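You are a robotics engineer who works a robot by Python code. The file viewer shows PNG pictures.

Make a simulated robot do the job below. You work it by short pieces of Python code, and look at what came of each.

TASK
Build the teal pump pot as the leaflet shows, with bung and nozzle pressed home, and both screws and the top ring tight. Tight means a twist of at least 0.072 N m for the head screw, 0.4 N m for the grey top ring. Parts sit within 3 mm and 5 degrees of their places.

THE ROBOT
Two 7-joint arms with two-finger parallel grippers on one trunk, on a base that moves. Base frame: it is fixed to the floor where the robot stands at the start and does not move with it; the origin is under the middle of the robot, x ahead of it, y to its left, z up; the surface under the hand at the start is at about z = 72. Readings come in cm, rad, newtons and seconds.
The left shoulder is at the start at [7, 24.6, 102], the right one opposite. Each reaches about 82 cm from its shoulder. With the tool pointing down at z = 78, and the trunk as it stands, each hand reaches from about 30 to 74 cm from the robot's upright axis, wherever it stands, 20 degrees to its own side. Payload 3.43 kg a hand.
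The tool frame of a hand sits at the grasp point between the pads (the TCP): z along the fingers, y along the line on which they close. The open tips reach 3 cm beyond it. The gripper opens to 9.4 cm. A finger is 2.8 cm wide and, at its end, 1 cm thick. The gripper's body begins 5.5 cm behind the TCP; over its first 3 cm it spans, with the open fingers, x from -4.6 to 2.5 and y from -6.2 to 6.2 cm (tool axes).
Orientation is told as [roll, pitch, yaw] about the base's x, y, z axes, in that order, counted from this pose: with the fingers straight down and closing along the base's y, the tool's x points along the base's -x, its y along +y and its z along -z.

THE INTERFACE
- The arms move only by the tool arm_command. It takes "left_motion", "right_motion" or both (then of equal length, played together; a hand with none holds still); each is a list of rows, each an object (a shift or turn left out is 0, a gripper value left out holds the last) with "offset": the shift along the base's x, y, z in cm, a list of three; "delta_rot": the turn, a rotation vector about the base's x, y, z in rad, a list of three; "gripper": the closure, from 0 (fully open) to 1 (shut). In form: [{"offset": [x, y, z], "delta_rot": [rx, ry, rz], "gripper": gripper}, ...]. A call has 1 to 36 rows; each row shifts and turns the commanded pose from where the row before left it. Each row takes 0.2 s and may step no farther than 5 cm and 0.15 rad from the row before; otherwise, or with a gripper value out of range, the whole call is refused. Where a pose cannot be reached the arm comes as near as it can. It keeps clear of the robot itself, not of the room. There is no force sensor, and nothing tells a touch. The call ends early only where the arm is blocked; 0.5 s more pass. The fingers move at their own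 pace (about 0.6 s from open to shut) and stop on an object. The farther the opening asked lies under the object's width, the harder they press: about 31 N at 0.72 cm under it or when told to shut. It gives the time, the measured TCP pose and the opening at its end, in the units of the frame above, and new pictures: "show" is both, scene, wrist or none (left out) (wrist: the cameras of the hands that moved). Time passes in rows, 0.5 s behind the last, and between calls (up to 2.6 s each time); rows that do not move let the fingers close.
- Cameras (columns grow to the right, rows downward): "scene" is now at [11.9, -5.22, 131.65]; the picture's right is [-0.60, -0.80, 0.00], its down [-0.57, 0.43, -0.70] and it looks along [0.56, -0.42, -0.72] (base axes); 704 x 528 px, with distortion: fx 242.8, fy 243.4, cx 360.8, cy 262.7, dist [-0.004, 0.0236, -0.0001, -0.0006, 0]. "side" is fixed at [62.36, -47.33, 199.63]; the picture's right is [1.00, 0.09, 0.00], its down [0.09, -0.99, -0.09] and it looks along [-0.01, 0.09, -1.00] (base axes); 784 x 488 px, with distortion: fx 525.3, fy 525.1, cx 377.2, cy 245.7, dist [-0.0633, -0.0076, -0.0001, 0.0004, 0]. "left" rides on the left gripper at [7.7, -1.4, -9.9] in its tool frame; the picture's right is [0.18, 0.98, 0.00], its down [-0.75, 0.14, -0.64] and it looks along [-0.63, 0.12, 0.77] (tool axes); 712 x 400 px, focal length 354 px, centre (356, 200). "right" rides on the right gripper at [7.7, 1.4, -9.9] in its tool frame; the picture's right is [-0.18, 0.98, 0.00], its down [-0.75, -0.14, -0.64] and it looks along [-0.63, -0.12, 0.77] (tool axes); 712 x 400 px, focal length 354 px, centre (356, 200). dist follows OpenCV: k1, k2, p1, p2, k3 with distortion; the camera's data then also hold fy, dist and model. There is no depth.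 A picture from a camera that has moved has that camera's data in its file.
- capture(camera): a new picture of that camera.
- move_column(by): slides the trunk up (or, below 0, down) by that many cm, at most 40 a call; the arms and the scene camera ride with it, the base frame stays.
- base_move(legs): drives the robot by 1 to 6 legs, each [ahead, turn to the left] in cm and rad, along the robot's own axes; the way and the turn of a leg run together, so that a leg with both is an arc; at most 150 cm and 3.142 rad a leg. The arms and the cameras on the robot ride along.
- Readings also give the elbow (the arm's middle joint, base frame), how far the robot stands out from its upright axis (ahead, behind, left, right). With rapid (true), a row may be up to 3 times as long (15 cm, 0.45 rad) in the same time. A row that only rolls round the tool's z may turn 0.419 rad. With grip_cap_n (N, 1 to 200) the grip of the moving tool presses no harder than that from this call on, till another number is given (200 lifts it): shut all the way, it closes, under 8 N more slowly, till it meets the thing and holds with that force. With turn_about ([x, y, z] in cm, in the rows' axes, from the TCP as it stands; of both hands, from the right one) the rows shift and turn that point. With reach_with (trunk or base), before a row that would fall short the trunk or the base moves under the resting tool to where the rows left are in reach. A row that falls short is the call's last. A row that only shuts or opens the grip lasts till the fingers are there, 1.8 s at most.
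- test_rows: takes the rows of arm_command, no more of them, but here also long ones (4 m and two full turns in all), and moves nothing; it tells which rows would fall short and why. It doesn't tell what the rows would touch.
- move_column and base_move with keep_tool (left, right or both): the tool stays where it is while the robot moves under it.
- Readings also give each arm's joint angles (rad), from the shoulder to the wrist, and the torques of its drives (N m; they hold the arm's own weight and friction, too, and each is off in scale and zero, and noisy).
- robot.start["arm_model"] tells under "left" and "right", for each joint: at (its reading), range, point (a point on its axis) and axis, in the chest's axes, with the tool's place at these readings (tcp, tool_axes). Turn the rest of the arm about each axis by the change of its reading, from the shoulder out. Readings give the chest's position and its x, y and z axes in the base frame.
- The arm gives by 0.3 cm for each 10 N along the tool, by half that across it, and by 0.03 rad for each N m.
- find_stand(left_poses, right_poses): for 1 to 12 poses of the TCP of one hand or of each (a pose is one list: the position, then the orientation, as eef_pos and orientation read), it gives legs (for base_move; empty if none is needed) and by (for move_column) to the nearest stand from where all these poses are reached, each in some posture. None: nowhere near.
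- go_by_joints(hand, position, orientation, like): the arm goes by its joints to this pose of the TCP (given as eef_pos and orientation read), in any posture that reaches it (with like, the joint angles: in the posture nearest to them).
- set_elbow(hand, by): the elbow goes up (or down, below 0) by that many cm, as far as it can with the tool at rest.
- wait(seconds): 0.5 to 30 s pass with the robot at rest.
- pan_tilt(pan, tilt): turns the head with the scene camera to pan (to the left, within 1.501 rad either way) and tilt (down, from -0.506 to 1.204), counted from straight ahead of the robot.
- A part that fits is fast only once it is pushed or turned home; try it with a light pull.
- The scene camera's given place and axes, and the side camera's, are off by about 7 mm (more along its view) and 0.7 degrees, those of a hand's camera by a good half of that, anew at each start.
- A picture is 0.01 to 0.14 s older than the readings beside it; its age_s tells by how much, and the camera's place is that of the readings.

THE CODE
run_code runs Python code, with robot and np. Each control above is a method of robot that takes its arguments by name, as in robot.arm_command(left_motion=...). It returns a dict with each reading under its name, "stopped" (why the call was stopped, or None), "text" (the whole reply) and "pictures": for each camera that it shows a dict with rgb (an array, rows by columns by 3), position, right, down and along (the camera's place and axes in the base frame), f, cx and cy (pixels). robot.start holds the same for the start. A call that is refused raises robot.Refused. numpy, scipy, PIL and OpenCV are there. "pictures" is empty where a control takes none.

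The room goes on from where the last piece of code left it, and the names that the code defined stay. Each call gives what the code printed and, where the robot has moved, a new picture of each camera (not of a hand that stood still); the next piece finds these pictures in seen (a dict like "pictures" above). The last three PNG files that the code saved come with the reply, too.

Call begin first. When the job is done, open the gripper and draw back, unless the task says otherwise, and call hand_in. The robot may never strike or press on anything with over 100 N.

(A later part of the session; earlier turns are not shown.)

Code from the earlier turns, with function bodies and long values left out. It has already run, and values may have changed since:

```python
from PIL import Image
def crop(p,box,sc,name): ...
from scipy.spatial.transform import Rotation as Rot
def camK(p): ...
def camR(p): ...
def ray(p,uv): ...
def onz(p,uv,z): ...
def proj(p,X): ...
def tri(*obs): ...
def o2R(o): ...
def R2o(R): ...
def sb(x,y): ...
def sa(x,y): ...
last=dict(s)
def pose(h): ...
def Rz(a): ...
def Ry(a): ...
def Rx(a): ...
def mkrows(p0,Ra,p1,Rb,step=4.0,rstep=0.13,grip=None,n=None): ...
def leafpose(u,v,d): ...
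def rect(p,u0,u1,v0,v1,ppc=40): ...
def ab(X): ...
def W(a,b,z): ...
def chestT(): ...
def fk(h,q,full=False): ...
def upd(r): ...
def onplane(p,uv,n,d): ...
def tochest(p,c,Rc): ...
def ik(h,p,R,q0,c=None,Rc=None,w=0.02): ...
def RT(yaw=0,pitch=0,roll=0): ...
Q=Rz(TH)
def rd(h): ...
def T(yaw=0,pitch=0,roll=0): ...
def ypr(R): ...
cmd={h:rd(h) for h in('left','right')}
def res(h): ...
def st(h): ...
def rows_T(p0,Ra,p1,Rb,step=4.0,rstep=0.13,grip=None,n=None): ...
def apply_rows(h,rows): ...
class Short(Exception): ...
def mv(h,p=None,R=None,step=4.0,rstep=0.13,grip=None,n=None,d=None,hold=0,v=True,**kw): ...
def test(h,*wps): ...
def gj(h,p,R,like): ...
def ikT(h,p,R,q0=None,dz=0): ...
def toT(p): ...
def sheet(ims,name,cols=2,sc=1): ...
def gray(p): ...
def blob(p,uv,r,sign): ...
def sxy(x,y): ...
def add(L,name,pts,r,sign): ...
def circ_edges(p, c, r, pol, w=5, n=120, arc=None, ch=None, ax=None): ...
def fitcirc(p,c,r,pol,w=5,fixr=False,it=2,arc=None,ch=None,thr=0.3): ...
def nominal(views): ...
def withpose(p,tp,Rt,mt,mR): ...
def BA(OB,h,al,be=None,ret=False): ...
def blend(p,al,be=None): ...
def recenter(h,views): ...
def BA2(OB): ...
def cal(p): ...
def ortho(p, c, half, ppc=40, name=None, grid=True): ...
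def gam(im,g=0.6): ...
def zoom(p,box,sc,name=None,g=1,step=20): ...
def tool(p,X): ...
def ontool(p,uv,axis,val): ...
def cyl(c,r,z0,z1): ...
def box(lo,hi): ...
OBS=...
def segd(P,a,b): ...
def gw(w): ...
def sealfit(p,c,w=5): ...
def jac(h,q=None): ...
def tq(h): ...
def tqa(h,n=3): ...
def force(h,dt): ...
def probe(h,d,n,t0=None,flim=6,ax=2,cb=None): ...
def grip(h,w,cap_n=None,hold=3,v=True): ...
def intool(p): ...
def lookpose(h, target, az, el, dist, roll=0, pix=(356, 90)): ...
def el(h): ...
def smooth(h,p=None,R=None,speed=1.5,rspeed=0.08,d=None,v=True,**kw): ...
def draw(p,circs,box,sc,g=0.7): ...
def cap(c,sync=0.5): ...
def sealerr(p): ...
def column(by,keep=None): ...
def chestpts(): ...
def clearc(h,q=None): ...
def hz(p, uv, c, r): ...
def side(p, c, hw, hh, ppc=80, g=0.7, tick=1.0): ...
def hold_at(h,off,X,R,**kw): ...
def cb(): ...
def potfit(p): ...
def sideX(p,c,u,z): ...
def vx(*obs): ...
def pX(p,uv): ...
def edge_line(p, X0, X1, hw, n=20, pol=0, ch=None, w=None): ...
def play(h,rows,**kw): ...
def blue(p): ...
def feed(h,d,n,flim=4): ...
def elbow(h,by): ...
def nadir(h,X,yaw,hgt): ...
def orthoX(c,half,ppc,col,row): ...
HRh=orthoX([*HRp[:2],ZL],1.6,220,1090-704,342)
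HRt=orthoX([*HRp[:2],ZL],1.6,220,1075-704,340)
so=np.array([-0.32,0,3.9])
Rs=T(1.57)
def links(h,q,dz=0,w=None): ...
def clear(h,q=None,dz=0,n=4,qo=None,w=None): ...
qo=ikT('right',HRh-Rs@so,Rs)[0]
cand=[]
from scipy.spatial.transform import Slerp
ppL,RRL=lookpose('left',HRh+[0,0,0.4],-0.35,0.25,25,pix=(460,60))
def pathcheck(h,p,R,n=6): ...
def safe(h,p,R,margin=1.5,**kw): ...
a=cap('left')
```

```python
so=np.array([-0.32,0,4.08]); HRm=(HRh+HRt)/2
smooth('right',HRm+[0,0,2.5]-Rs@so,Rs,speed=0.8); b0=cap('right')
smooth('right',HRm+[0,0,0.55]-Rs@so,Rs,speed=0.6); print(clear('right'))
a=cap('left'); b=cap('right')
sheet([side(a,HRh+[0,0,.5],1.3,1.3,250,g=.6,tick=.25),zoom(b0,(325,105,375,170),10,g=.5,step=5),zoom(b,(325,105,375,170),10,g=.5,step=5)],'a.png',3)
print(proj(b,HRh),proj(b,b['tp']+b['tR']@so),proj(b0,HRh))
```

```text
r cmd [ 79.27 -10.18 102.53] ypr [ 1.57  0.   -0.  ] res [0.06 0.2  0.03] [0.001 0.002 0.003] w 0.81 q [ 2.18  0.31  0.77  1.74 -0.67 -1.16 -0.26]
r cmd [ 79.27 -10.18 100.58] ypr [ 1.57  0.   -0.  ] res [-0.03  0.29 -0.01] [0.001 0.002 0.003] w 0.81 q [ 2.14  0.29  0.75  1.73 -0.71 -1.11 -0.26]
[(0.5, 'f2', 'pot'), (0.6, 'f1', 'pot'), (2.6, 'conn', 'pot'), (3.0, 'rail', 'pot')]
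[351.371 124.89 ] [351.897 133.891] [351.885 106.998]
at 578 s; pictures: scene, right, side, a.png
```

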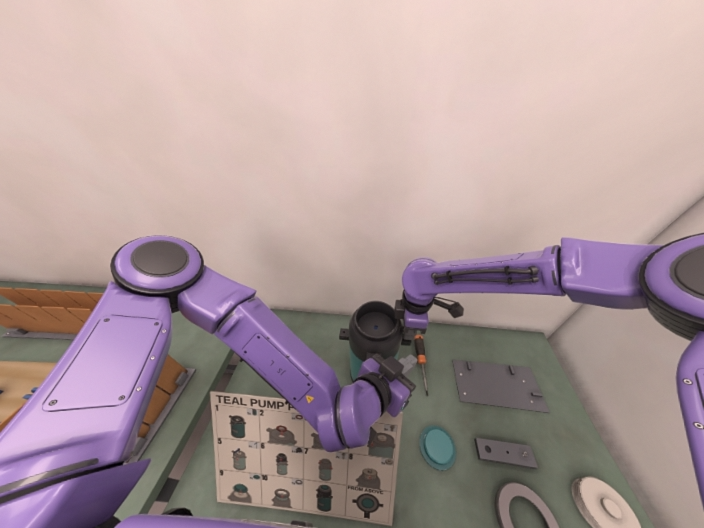

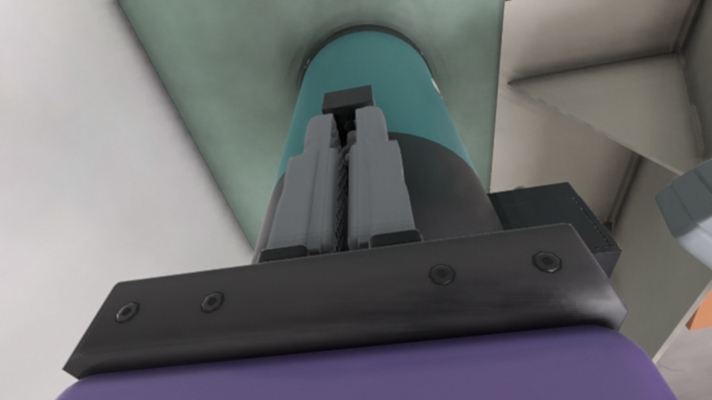

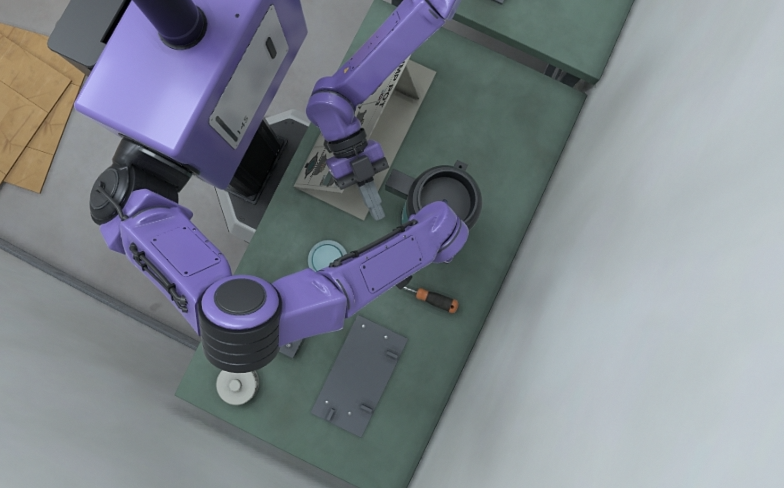

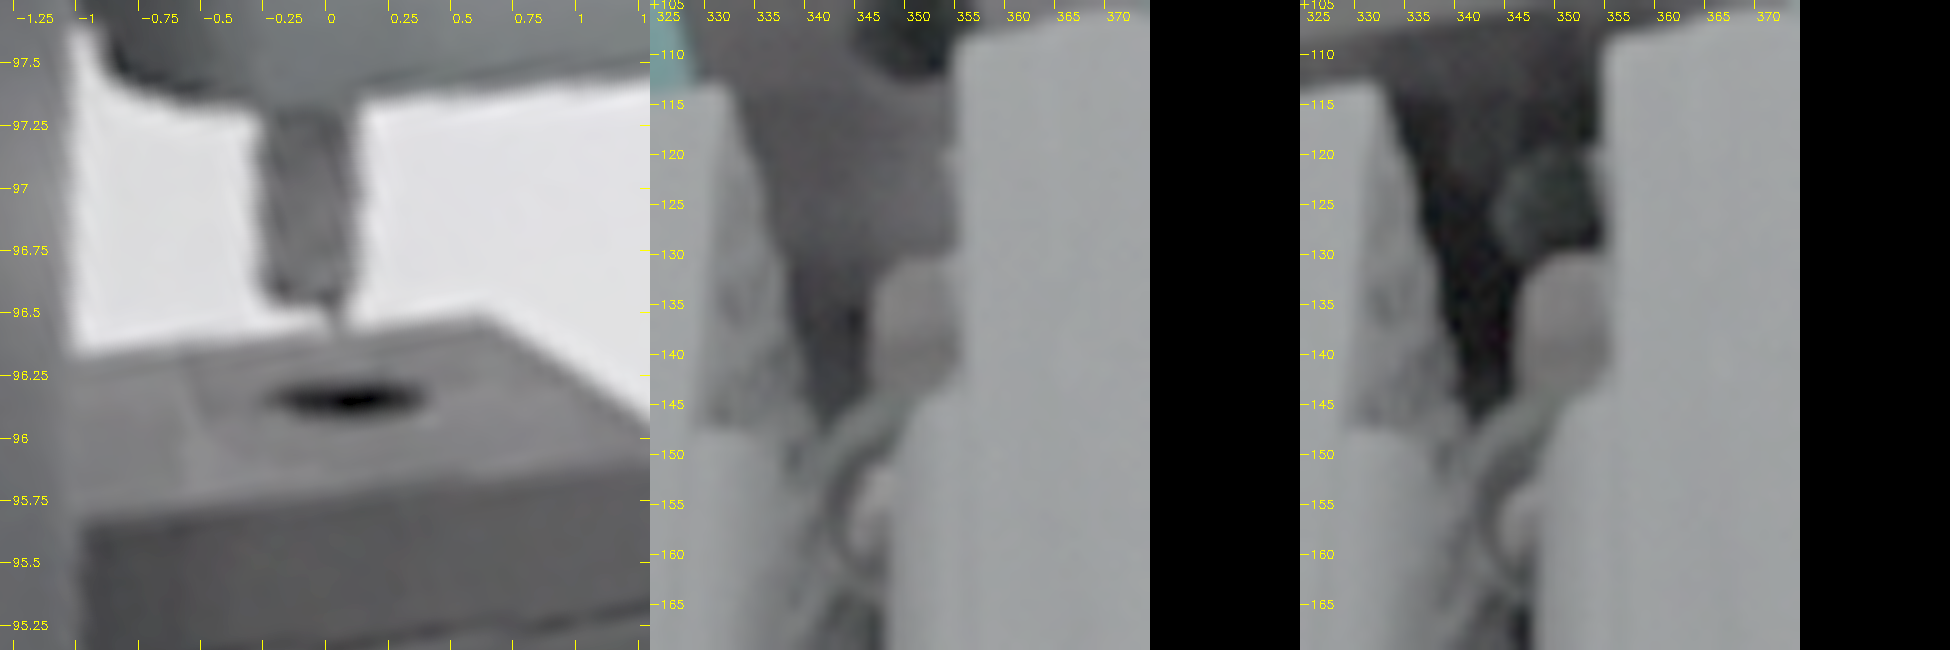

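```python
def scrview(name='a.png',H_=None):
    a=cap('left',0); b=cap('right',0)
    sheet([side(a,(HRh if H_ is None else H_)+[0,0,.5],1.3,1.3,250,g=.6,tick=.25),zoom(b,(325,105,375,170),10,g=.5,step=5)],name,2); return a,b
mv('right',d=[0,-0.135,-0.12]); scrview();
```

```text
r cmd [ 79.28 -10.24 100.46] ypr [ 1.572 -0.     0.001] res [ 0.04 -0.04 -0.05] [0.001 0.    0.001] w 0.81 q [ 2.14  0.3   0.74  1.73 -0.72 -1.1  -0.26]
at 579 s; pictures: scene, side, a.png
```

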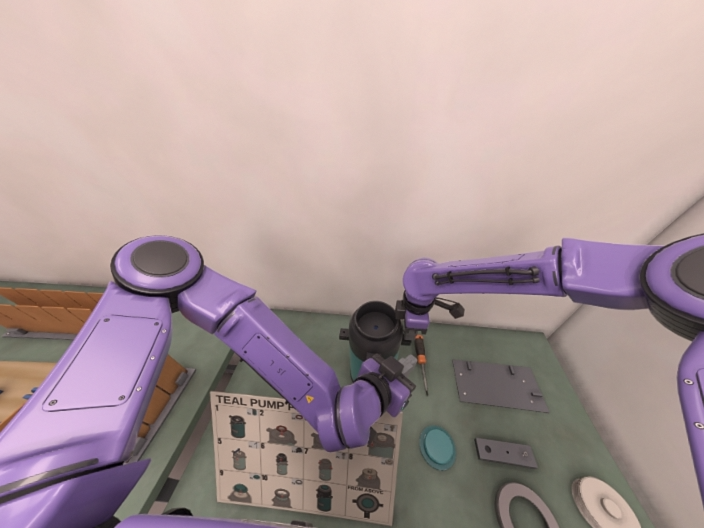

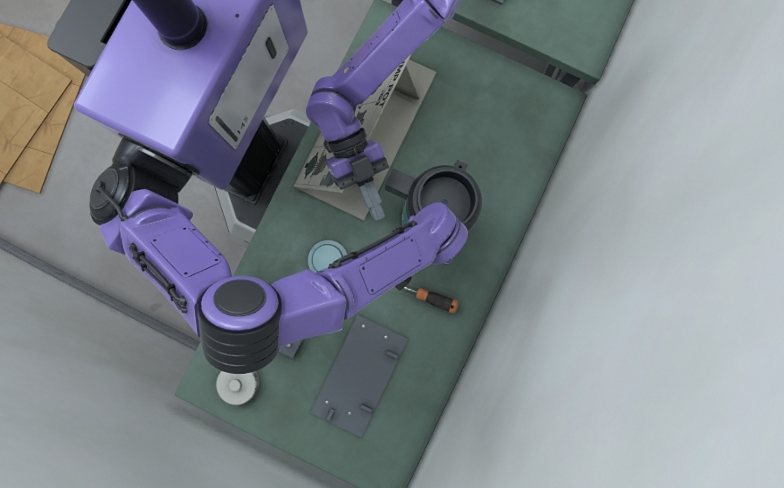

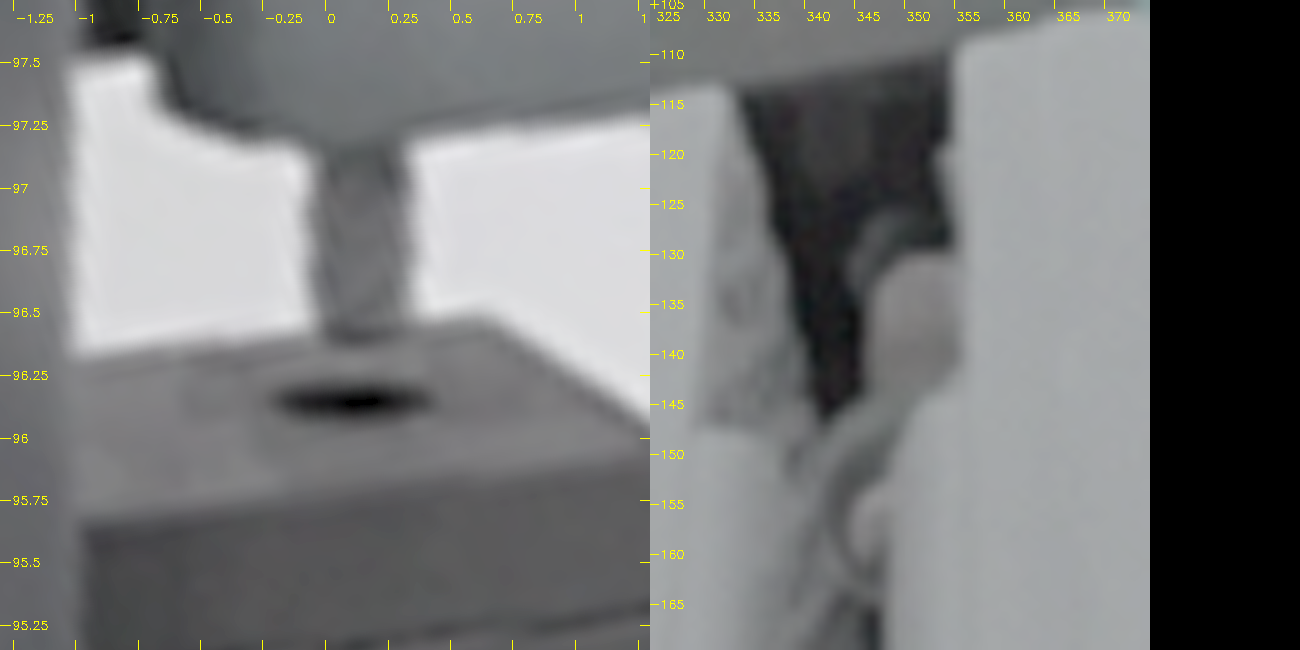

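```python
import inspect
mv('right',d=[0,0.05,0],hold=1)
a,b=scrview('a.png')
Image.fromarray(gam(a['rgb'],.7)).save('b.png')
print(tqa('right'))
```

```text
r cmd [ 79.28 -10.19 100.46] ypr [ 1.572 -0.     0.001] res [ 0.03  0.09 -0.01] [0.001 0.001 0.001] w 0.81 q [ 2.14  0.3   0.74  1.73 -0.71 -1.1  -0.26]
[[14.48  1.22  5.24 -3.9   0.05 -0.03 -0.03]
 [14.8   1.52  5.   -3.72 -0.04  0.01 -0.06]
 [14.47  1.89  5.06 -3.85 -0.01 -0.04 -0.08]]
at 580 s; pictures: scene, side, a.png, b.png
```

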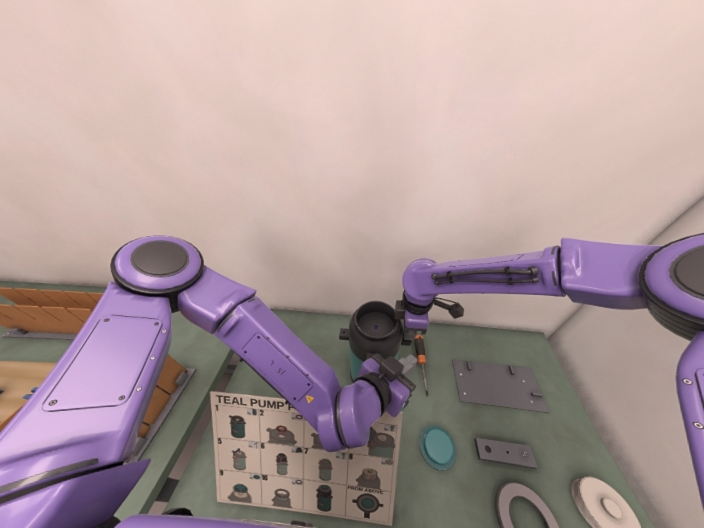

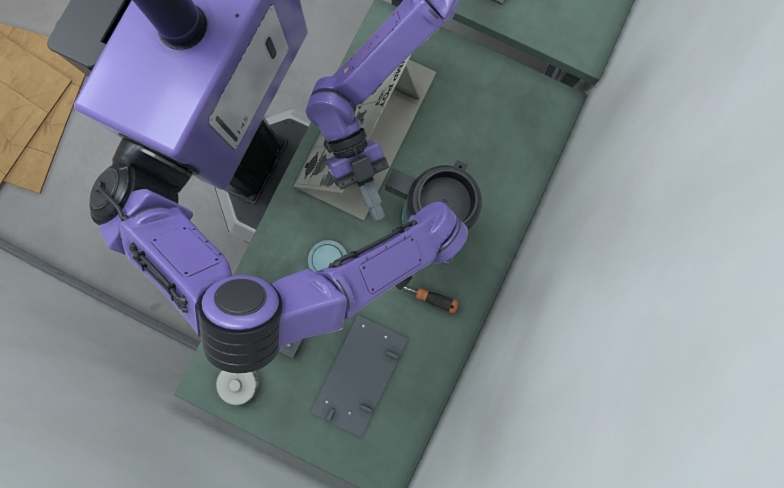

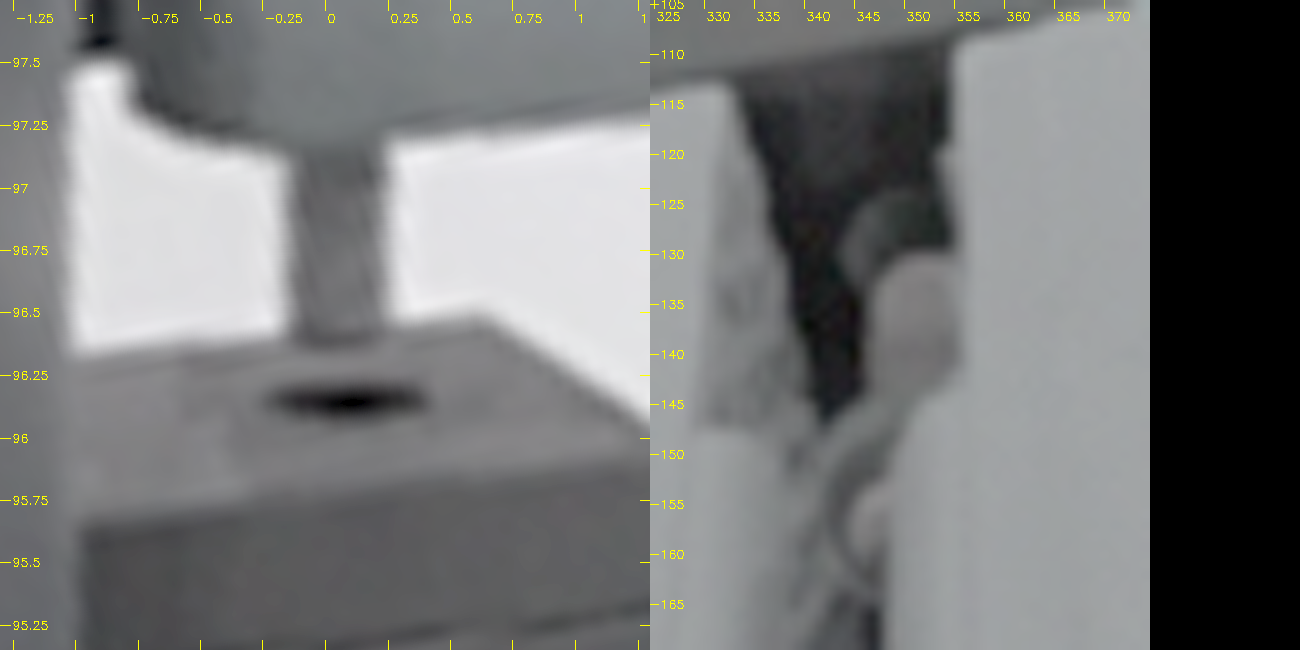

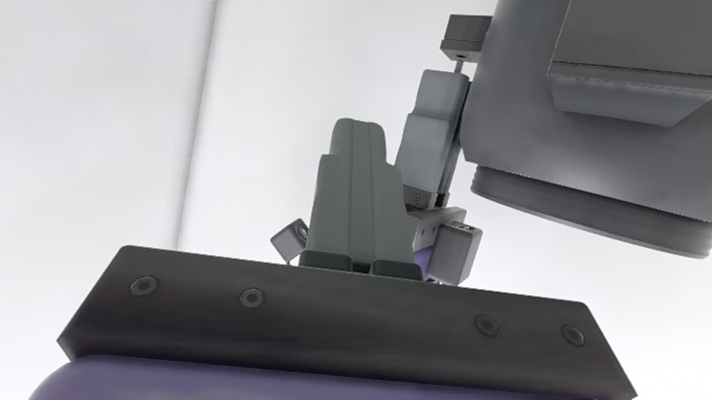

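```python
t0=tqa('right',4).mean(0)
F=probe('right',[0,0,-0.1],7,t0=t0,flim=3)
a,b=scrview('a.png')
```

```text
[ 79.28 -10.19 100.36] res [-0.11  0.   -0.05] F [-0.1  0.1 -0.5] [-0.43 -0.6   0.13 -0.41  0.05 -0.12 -0.07] 
[ 79.28 -10.19 100.26] res [-0.    0.02 -0.15] F [ 0.8  0.4 -1.1] [-0.26 -0.26 -0.11 -0.15 -0.08  0.08 -0.02] 
[ 79.28 -10.19 100.16] res [-0.06  0.12 -0.08] F [ 0.   0.5 -1.4] [-0.39 -0.62 -0.18  0.41 -0.04  0.08  0.04] 
[ 79.28 -10.19 100.06] res [-0.07  0.12  0.  ] F [ 0.1  0.2 -0.7] [-0.54 -0.3   0.07 -0.41  0.07 -0.08 -0.08] 
[ 79.28 -10.19  99.96] res [ 0.    0.12 -0.07] F [ 0.6  0.6 -1.4] [-0.35 -0.48 -0.14 -0.01 -0.05  0.1  -0.03] 
[ 79.28 -10.19  99.86] res [-0.05 -0.04 -0.11] F [ 0.6  0.6 -1.2] [-0.25 -0.49 -0.11 -0.07 -0.06  0.1   0.  ] 
[ 79.28 -10.19  99.76] res [-0.13 -0.03 -0.2 ] F [-0.   0.6 -1.3] [-0.33 -0.56 -0.19  0.51 -0.04  0.1   0.02]
at 585 s; pictures: scene, right, side, a.png
```

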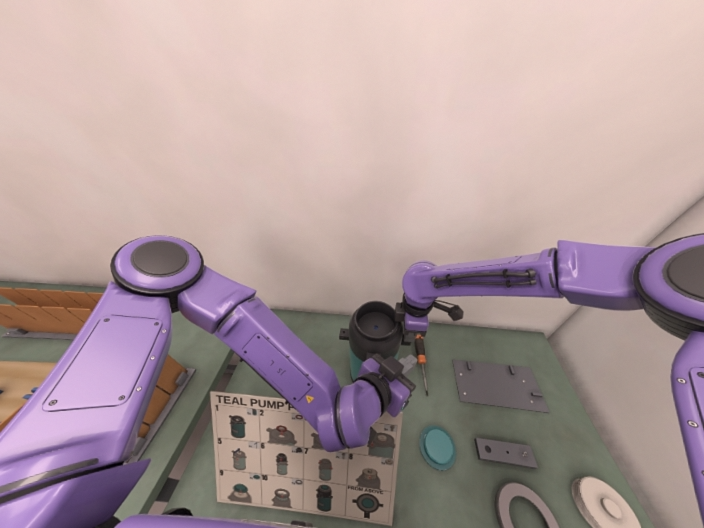

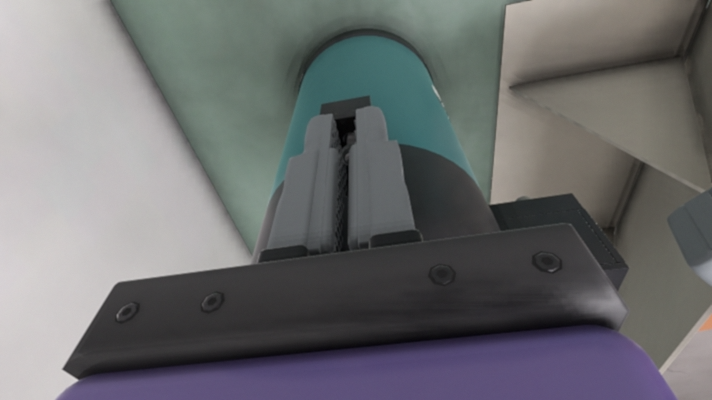

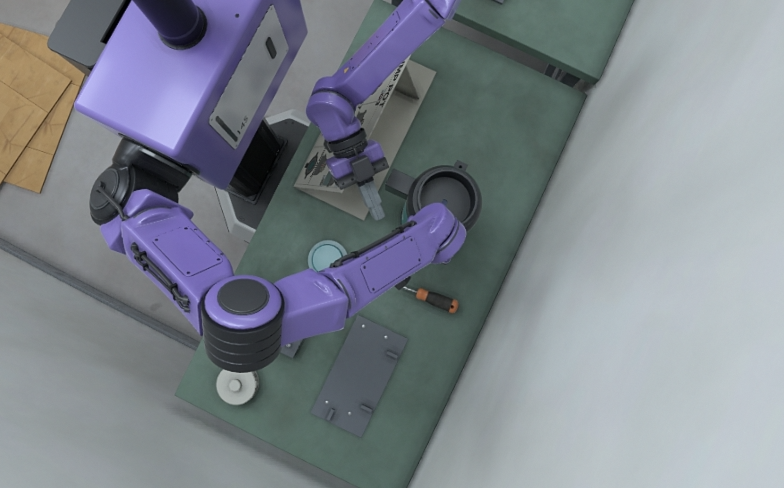

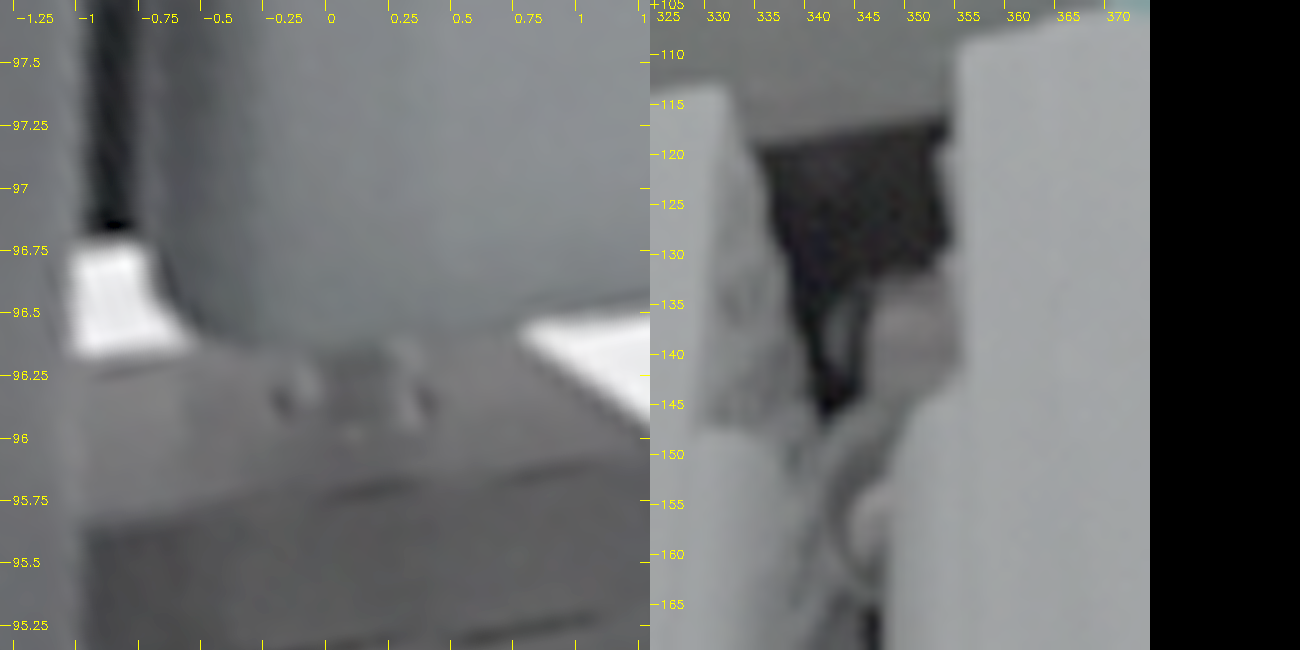

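```python
t0=tqa('right',4).mean(0)
F=probe('right',[0,0,-0.08],6,t0=t0,flim=2)
a,b=scrview('a.png')
```

```text
[ 79.28 -10.19  99.68] res [-0.15 -0.02 -0.13] F [-0.  -0.   0.2] [-0.01  0.19  0.17 -0.01 -0.01 -0.01 -0.02] 
[ 79.28 -10.19  99.6 ] res [-0.22  0.   -0.04] F [ 1.1  0.4 -1. ] [-0.23 -0.34  0.03 -0.43 -0.12  0.05 -0.03] 
[ 79.28 -10.19  99.52] res [-0.21  0.01  0.02] F [ 1.3  0.8 -3.2] [-1.09 -0.41 -0.35 -0.11 -0.11  0.14 -0.04]
at 588 s; pictures: scene, side, a.png
```

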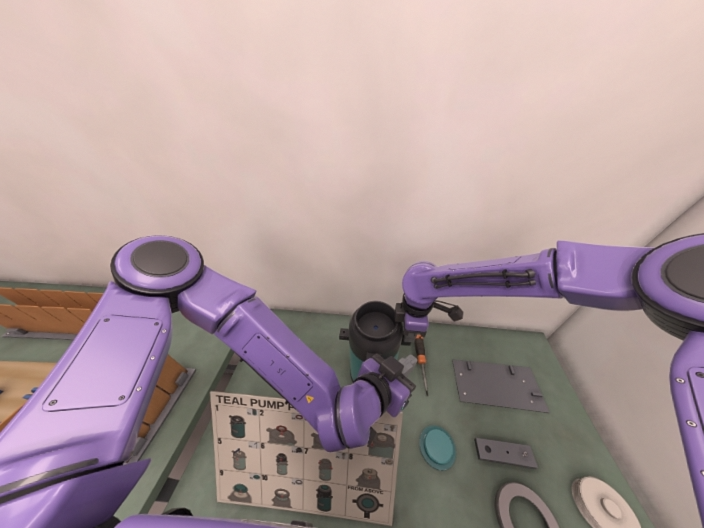

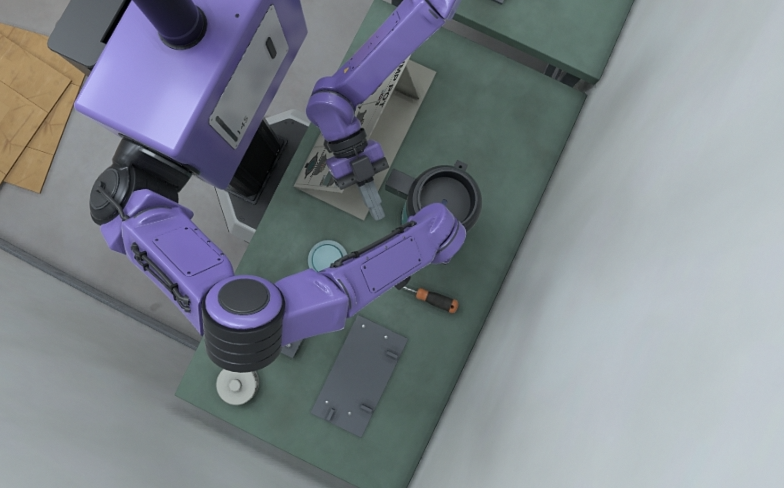

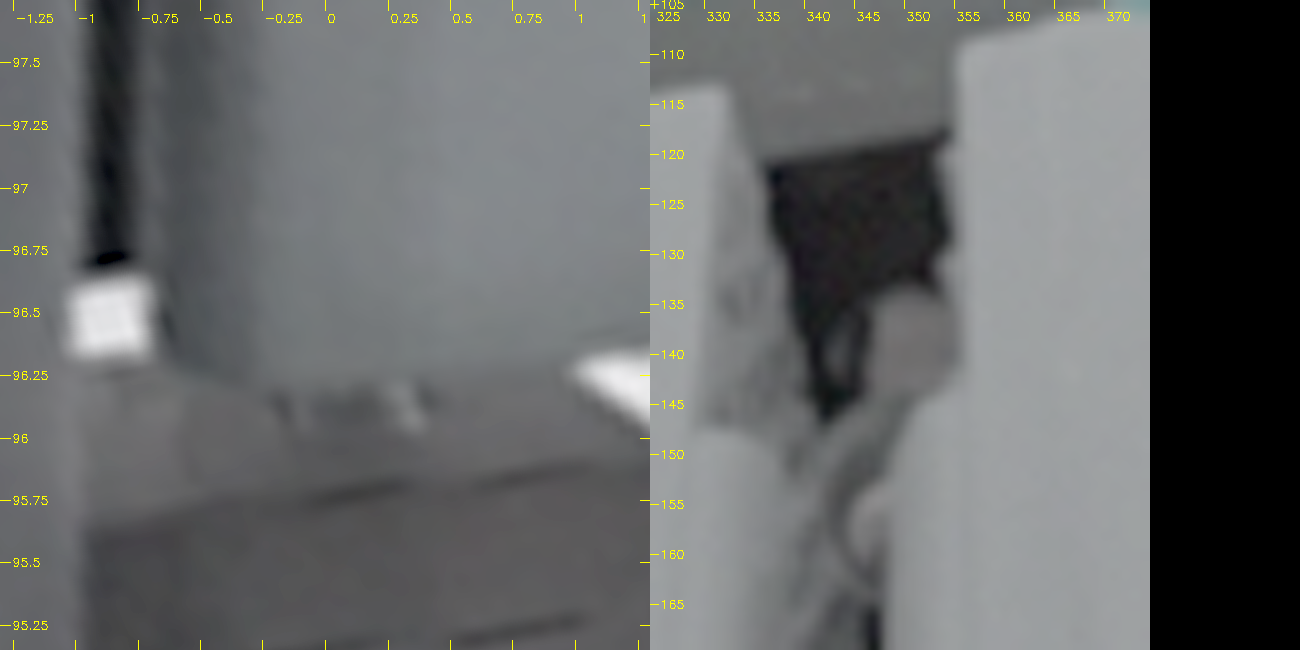

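```python
def turn_axis(h,X,ang,dz=0,n=None,ax=(0,0,1.),**kw):
    # turn the commanded pose about an axis through X
    p0,Ra=cmd[h]; X=np.array(X,float); ax=np.array(ax,float)
    if n is None: n=max(1,int(np.ceil(abs(ang)/0.1)))
    rows=[]; pp=p0
    for i in range(1,n+1):
        Rr=Rot.from_rotvec(ax*ang*i/n); pn=X+Rr.apply(p0-X)+ax*dz*i/n
        rows.append({'offset':(Q@(pn-pp)).tolist(),'delta_rot':(Q@ax*ang/n).tolist()}); pp=pn
    return play(h,rows,**kw)
X=cmd['right'][0]+cmd['right'][1]@np.array(so)
print(X, tq('right')-t0)
for i in range(3):
    turn_axis('right',X,-0.08,dz=-0.02,n=2); st('right'); print(np.round(force('right',tq('right')-t0),1),np.round(tq('right')-t0,2))
a,b=scrview('a.png')
Image.fromarray(gam(a['rgb'],.7)).save('b.png')
```

```text
[79.273 -9.865 95.437] [-1.092 -0.407 -0.348 -0.112 -0.11   0.14  -0.038]
r cmd [ 79.25 -10.19  99.5 ] ypr [ 1.492 -0.     0.001] res [-0.18  0.02  0.04] [ 0.    -0.001  0.002] w 0.81 q [ 2.14  0.28  0.72  1.73 -0.72 -1.06 -0.2 ]
[-0.1  0.4 -1.8] [-0.4  -0.55 -0.85  0.3   0.14  0.14  0.03]
r cmd [ 79.23 -10.18  99.48] ypr [ 1.412 -0.     0.001] res [-0.02  0.1  -0.04] [0.001 0.    0.   ] w 0.81 q [ 2.14  0.27  0.72  1.73 -0.72 -1.05 -0.12]
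[ 0.5 -0.1 -1.2] [-0.41 -0.07 -0.4  -0.16 -0.02 -0.   -0.05]
r cmd [ 79.2  -10.18  99.46] ypr [ 1.332 -0.     0.001] res [-0.02  0.06 -0.02] [0.    0.007 0.002] w 0.81 q [ 2.15  0.26  0.7   1.73 -0.7  -1.04 -0.06]
[-1.3 -0.3 -0.6] [-0.71 -0.1  -0.22  0.26  0.23 -0.14 -0.05]
at 590 s; pictures: scene, right, side, a.png, b.png
```

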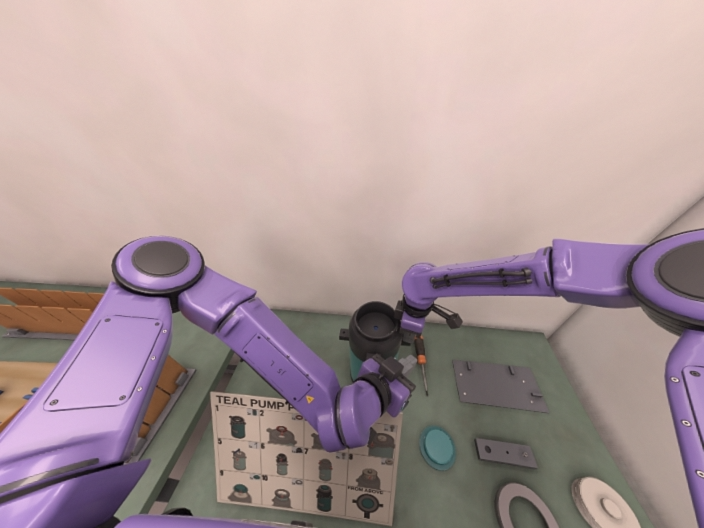

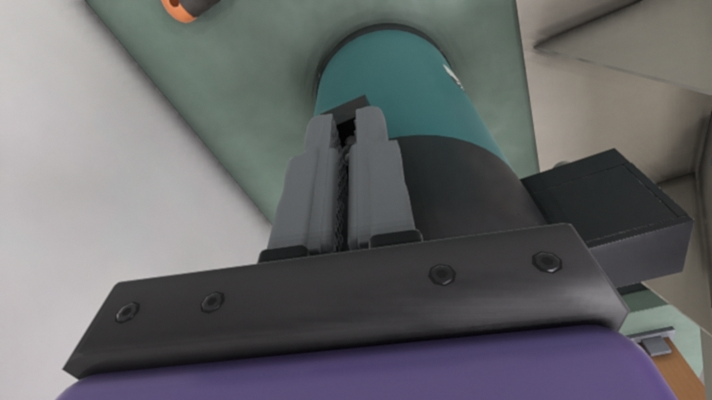

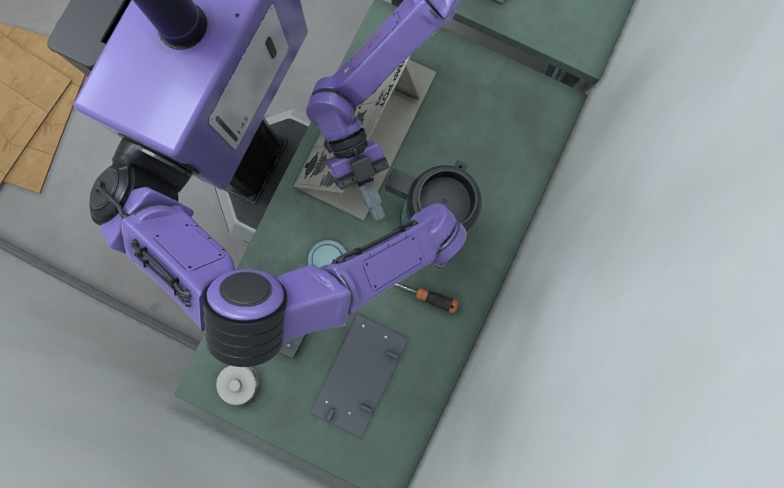

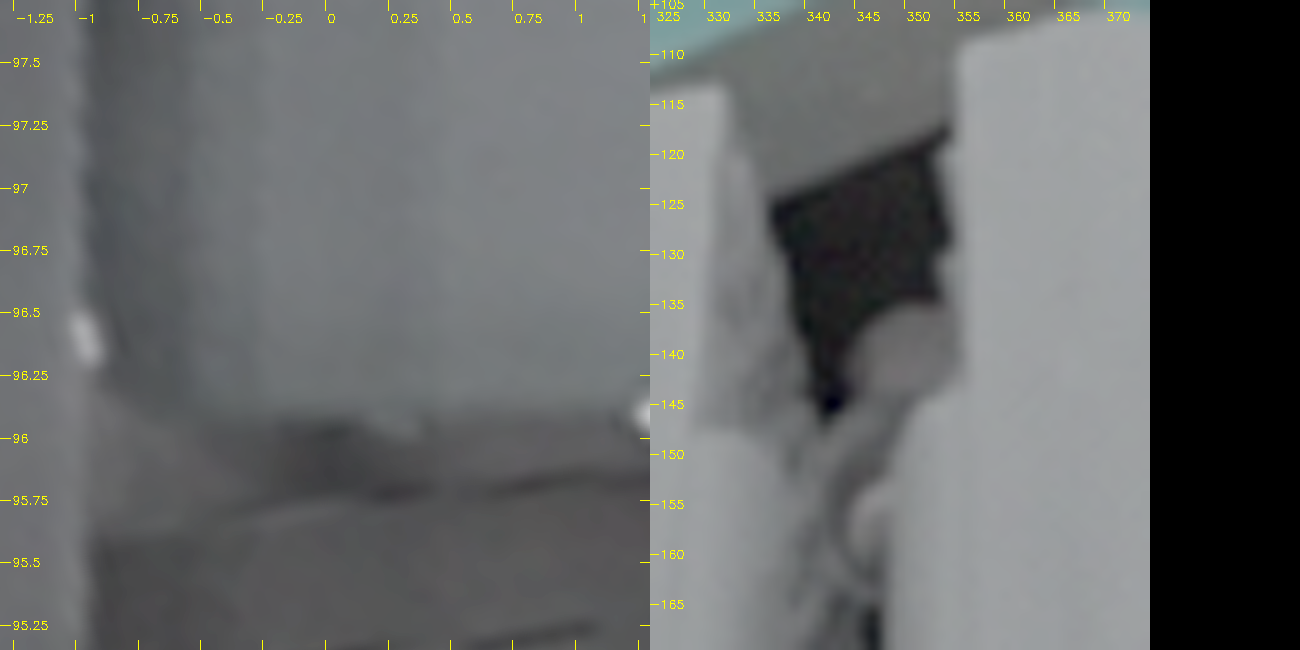

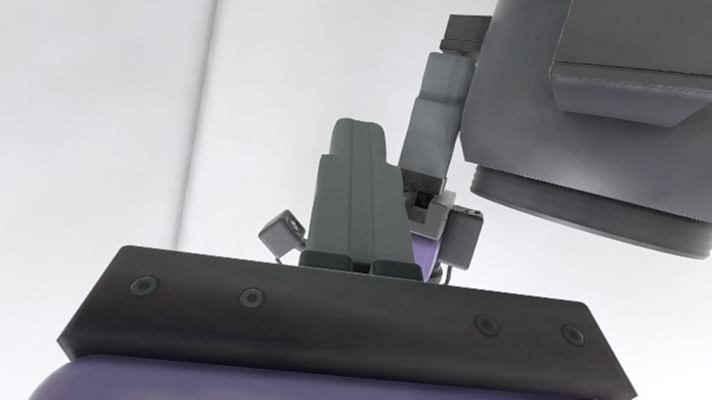

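```python
F=probe('right',[0,0,-0.07],5,t0=t0,flim=4)
a,b=scrview('a.png')
```

```text
[ 79.2  -10.18  99.39] res [-0.02  0.06  0.06] F [-1.4 -0.7  0.4] [ 0.06  0.38 -0.6   0.7   0.2  -0.04  0.01] 
[ 79.2  -10.18  99.32] res [-0.03  0.05  0.1 ] F [-1.3 -0.3 -2.4] [-1.19 -0.64 -0.89  0.68  0.21 -0.11 -0.03] 
[ 79.2  -10.18  99.25] res [-0.09 -0.   -0.05] F [-0.5 -0.4 -0.6] [-0.53 -0.33 -0.34 -0.23  0.13 -0.17 -0.1 ] 
[ 79.2  -10.18  99.18] res [-0.09 -0.    0.02] F [-0.2 -0.7 -0.1] [-0.11  0.1  -0.44 -0.19  0.07 -0.12 -0.03] 
[ 79.2  -10.18  99.11] res [ 0.01 -0.03 -0.09] F [ 1.1  0.3 -2.3] [-0.61 -0.4  -0.58 -0.35 -0.05  0.08 -0.05]
at 592 s; pictures: scene, side, a.png
```

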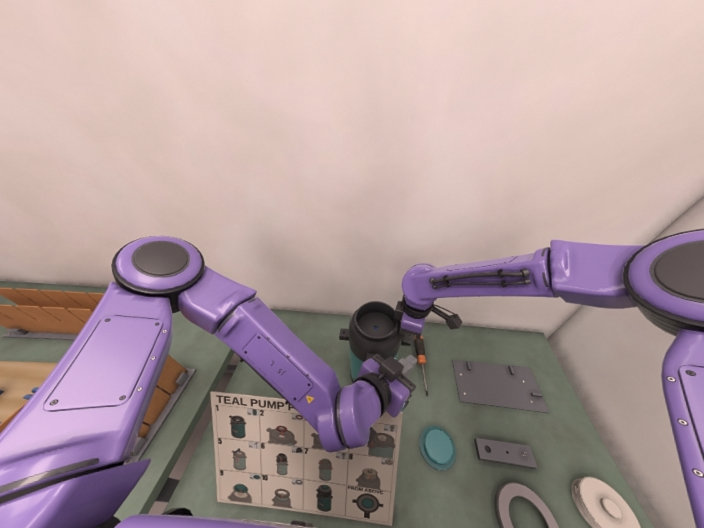

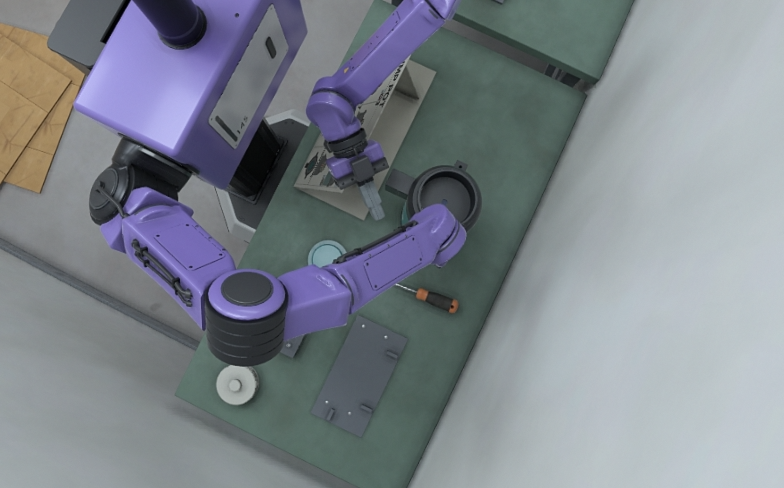

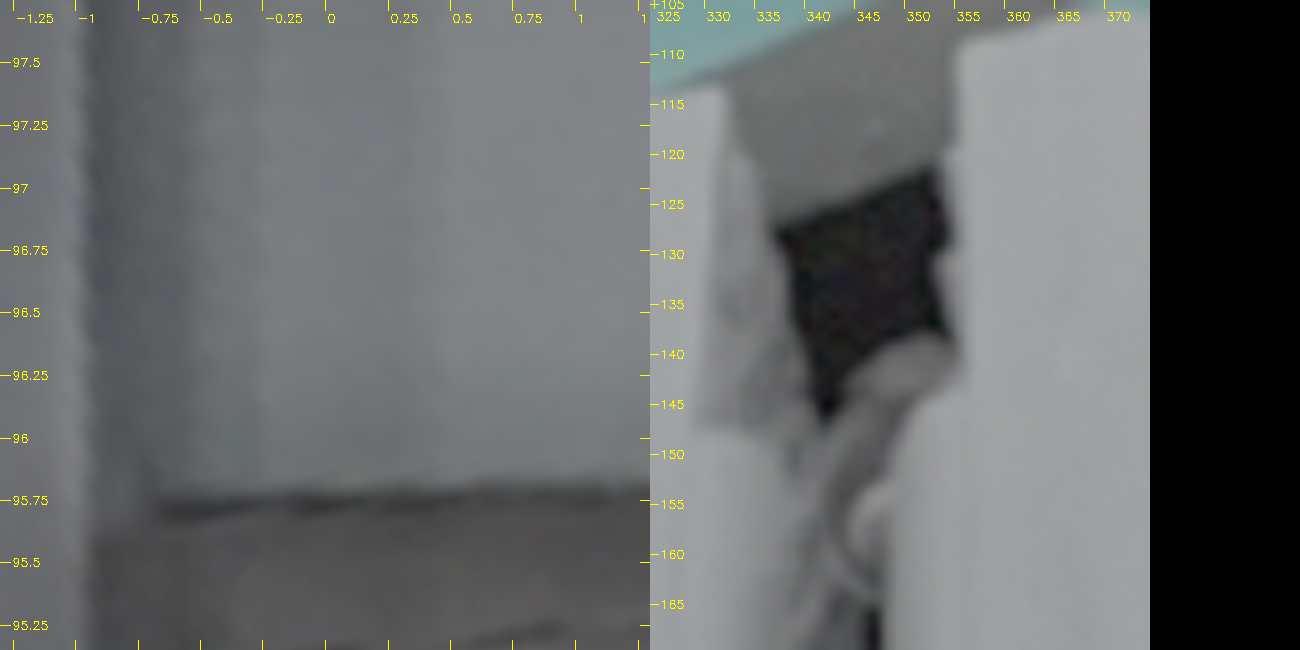

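```python
grip('right',1.5,hold=5)
smooth('right',d=[0,0,1.2],speed=0.4)
smooth('right',d=[0,-0.5,1.5],speed=0.8)
a=cap('left',0); b=cap('right')
sheet([side(a,HRh+[0,0,.5],1.3,1.3,250,g=.6,tick=.25),zoom(b,(315,75,385,150),9,g=.5,step=5)],'a.png',2)
```

```text
r cmd [ 79.2  -10.18  99.11] ypr [ 1.332 -0.     0.001] res [ 0.01 -0.02 -0.1 ] [0.002 0.004 0.002] w 1.5 q [ 2.14  0.26  0.7   1.72 -0.7  -1.04 -0.06]
r cmd [ 79.2  -10.18 100.31] ypr [ 1.332 -0.     0.001] res [-0.13  0.08 -0.08] [0.    0.007 0.002] w 1.5 q [ 2.16  0.26  0.7   1.73 -0.67 -1.06 -0.06]
r cmd [ 79.2  -10.68 101.81] ypr [ 1.332 -0.     0.001] res [-0.09  0.13 -0.03] [0.001 0.006 0.002] w 1.5 q [ 2.2   0.28  0.71  1.74 -0.65 -1.09 -0.07]
at 596 s; pictures: scene, right, side, a.png
```

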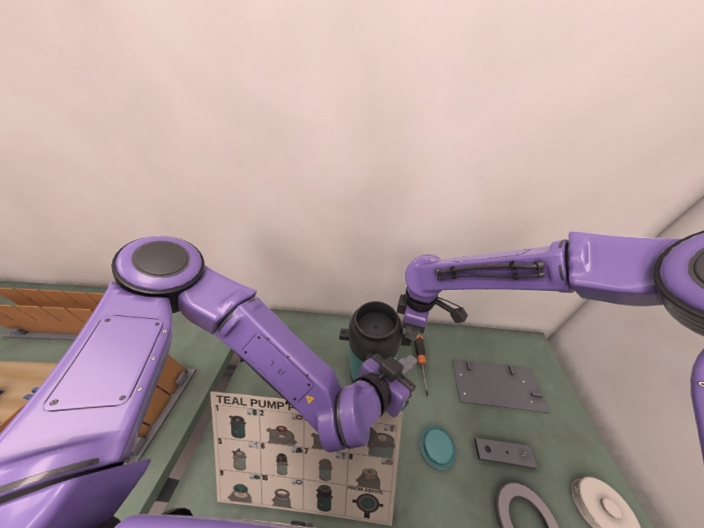

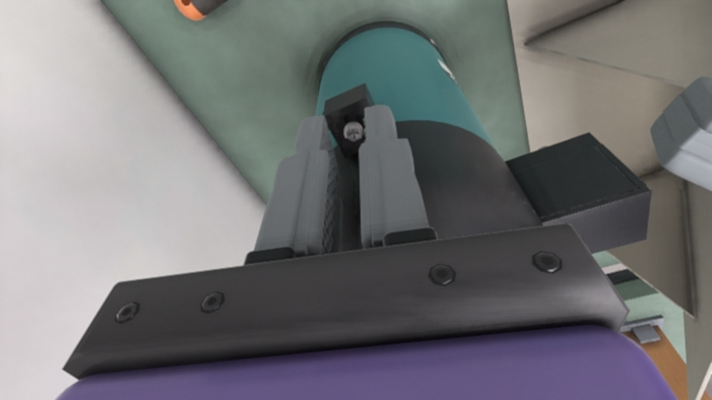

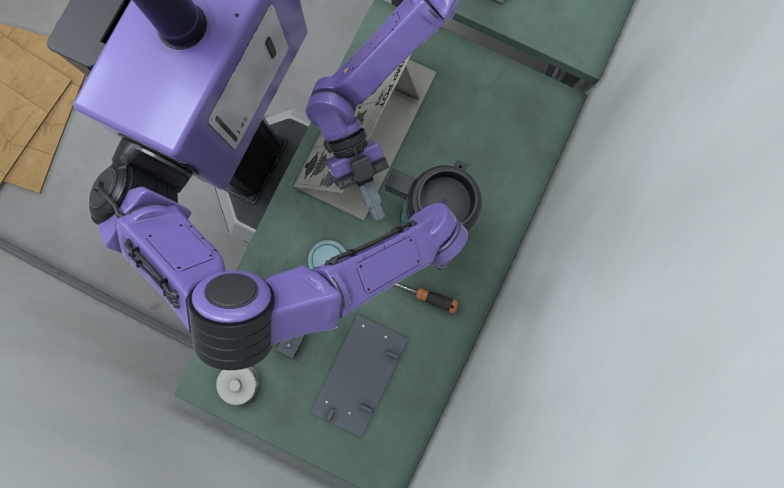

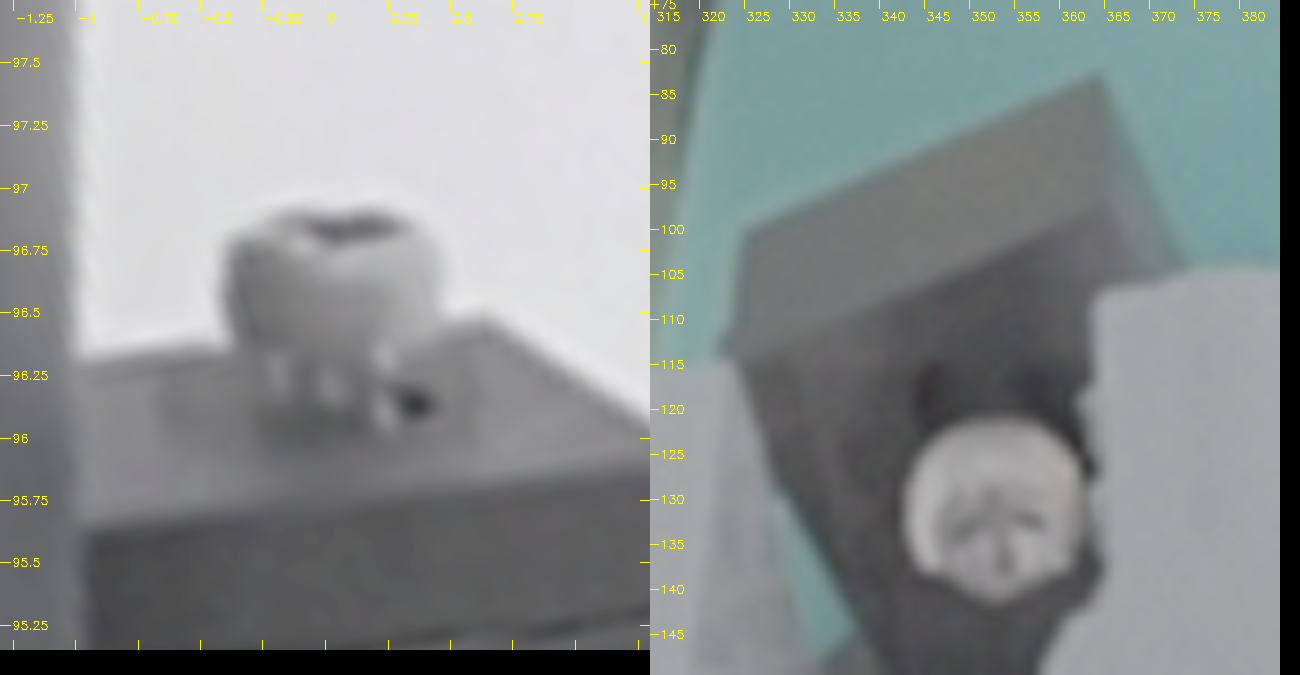

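```python
V1=[a,b]
smooth('right',d=[0,-2,3],speed=1.5)
grip('right',4.0,cap_n=200)
b=cap('right'); V1.append(b)
im=zoom(b,(315,90,385,160),9,g=.6,step=5)
Image.fromarray(im).save('a.png')
print(OBS.keys() if isinstance(OBS,dict) else OBS)
print(el('right'),el('left'))
```

```text
r cmd [ 79.14 -12.66 104.81] ypr [ 1.333 -0.     0.004] res [ 0.04  0.03 -0.03] [0.001 0.001 0.002] w 1.5 q [ 2.27  0.36  0.71  1.78 -0.61 -1.17 -0.09]
r cmd [ 79.14 -12.66 104.81] ypr [ 1.333 -0.     0.004] res [ 0.08  0.03 -0.05] [-0.     0.005  0.001] w 4.01 q [ 2.27  0.36  0.71  1.78 -0.61 -1.17 -0.09]
dict_keys(['pot', 'leaf', 'wood'])
[ 60.  -34.5 140.7] [ 65.1  29.8 130.5]
at 599 s; pictures: scene, right, side, a.png
```

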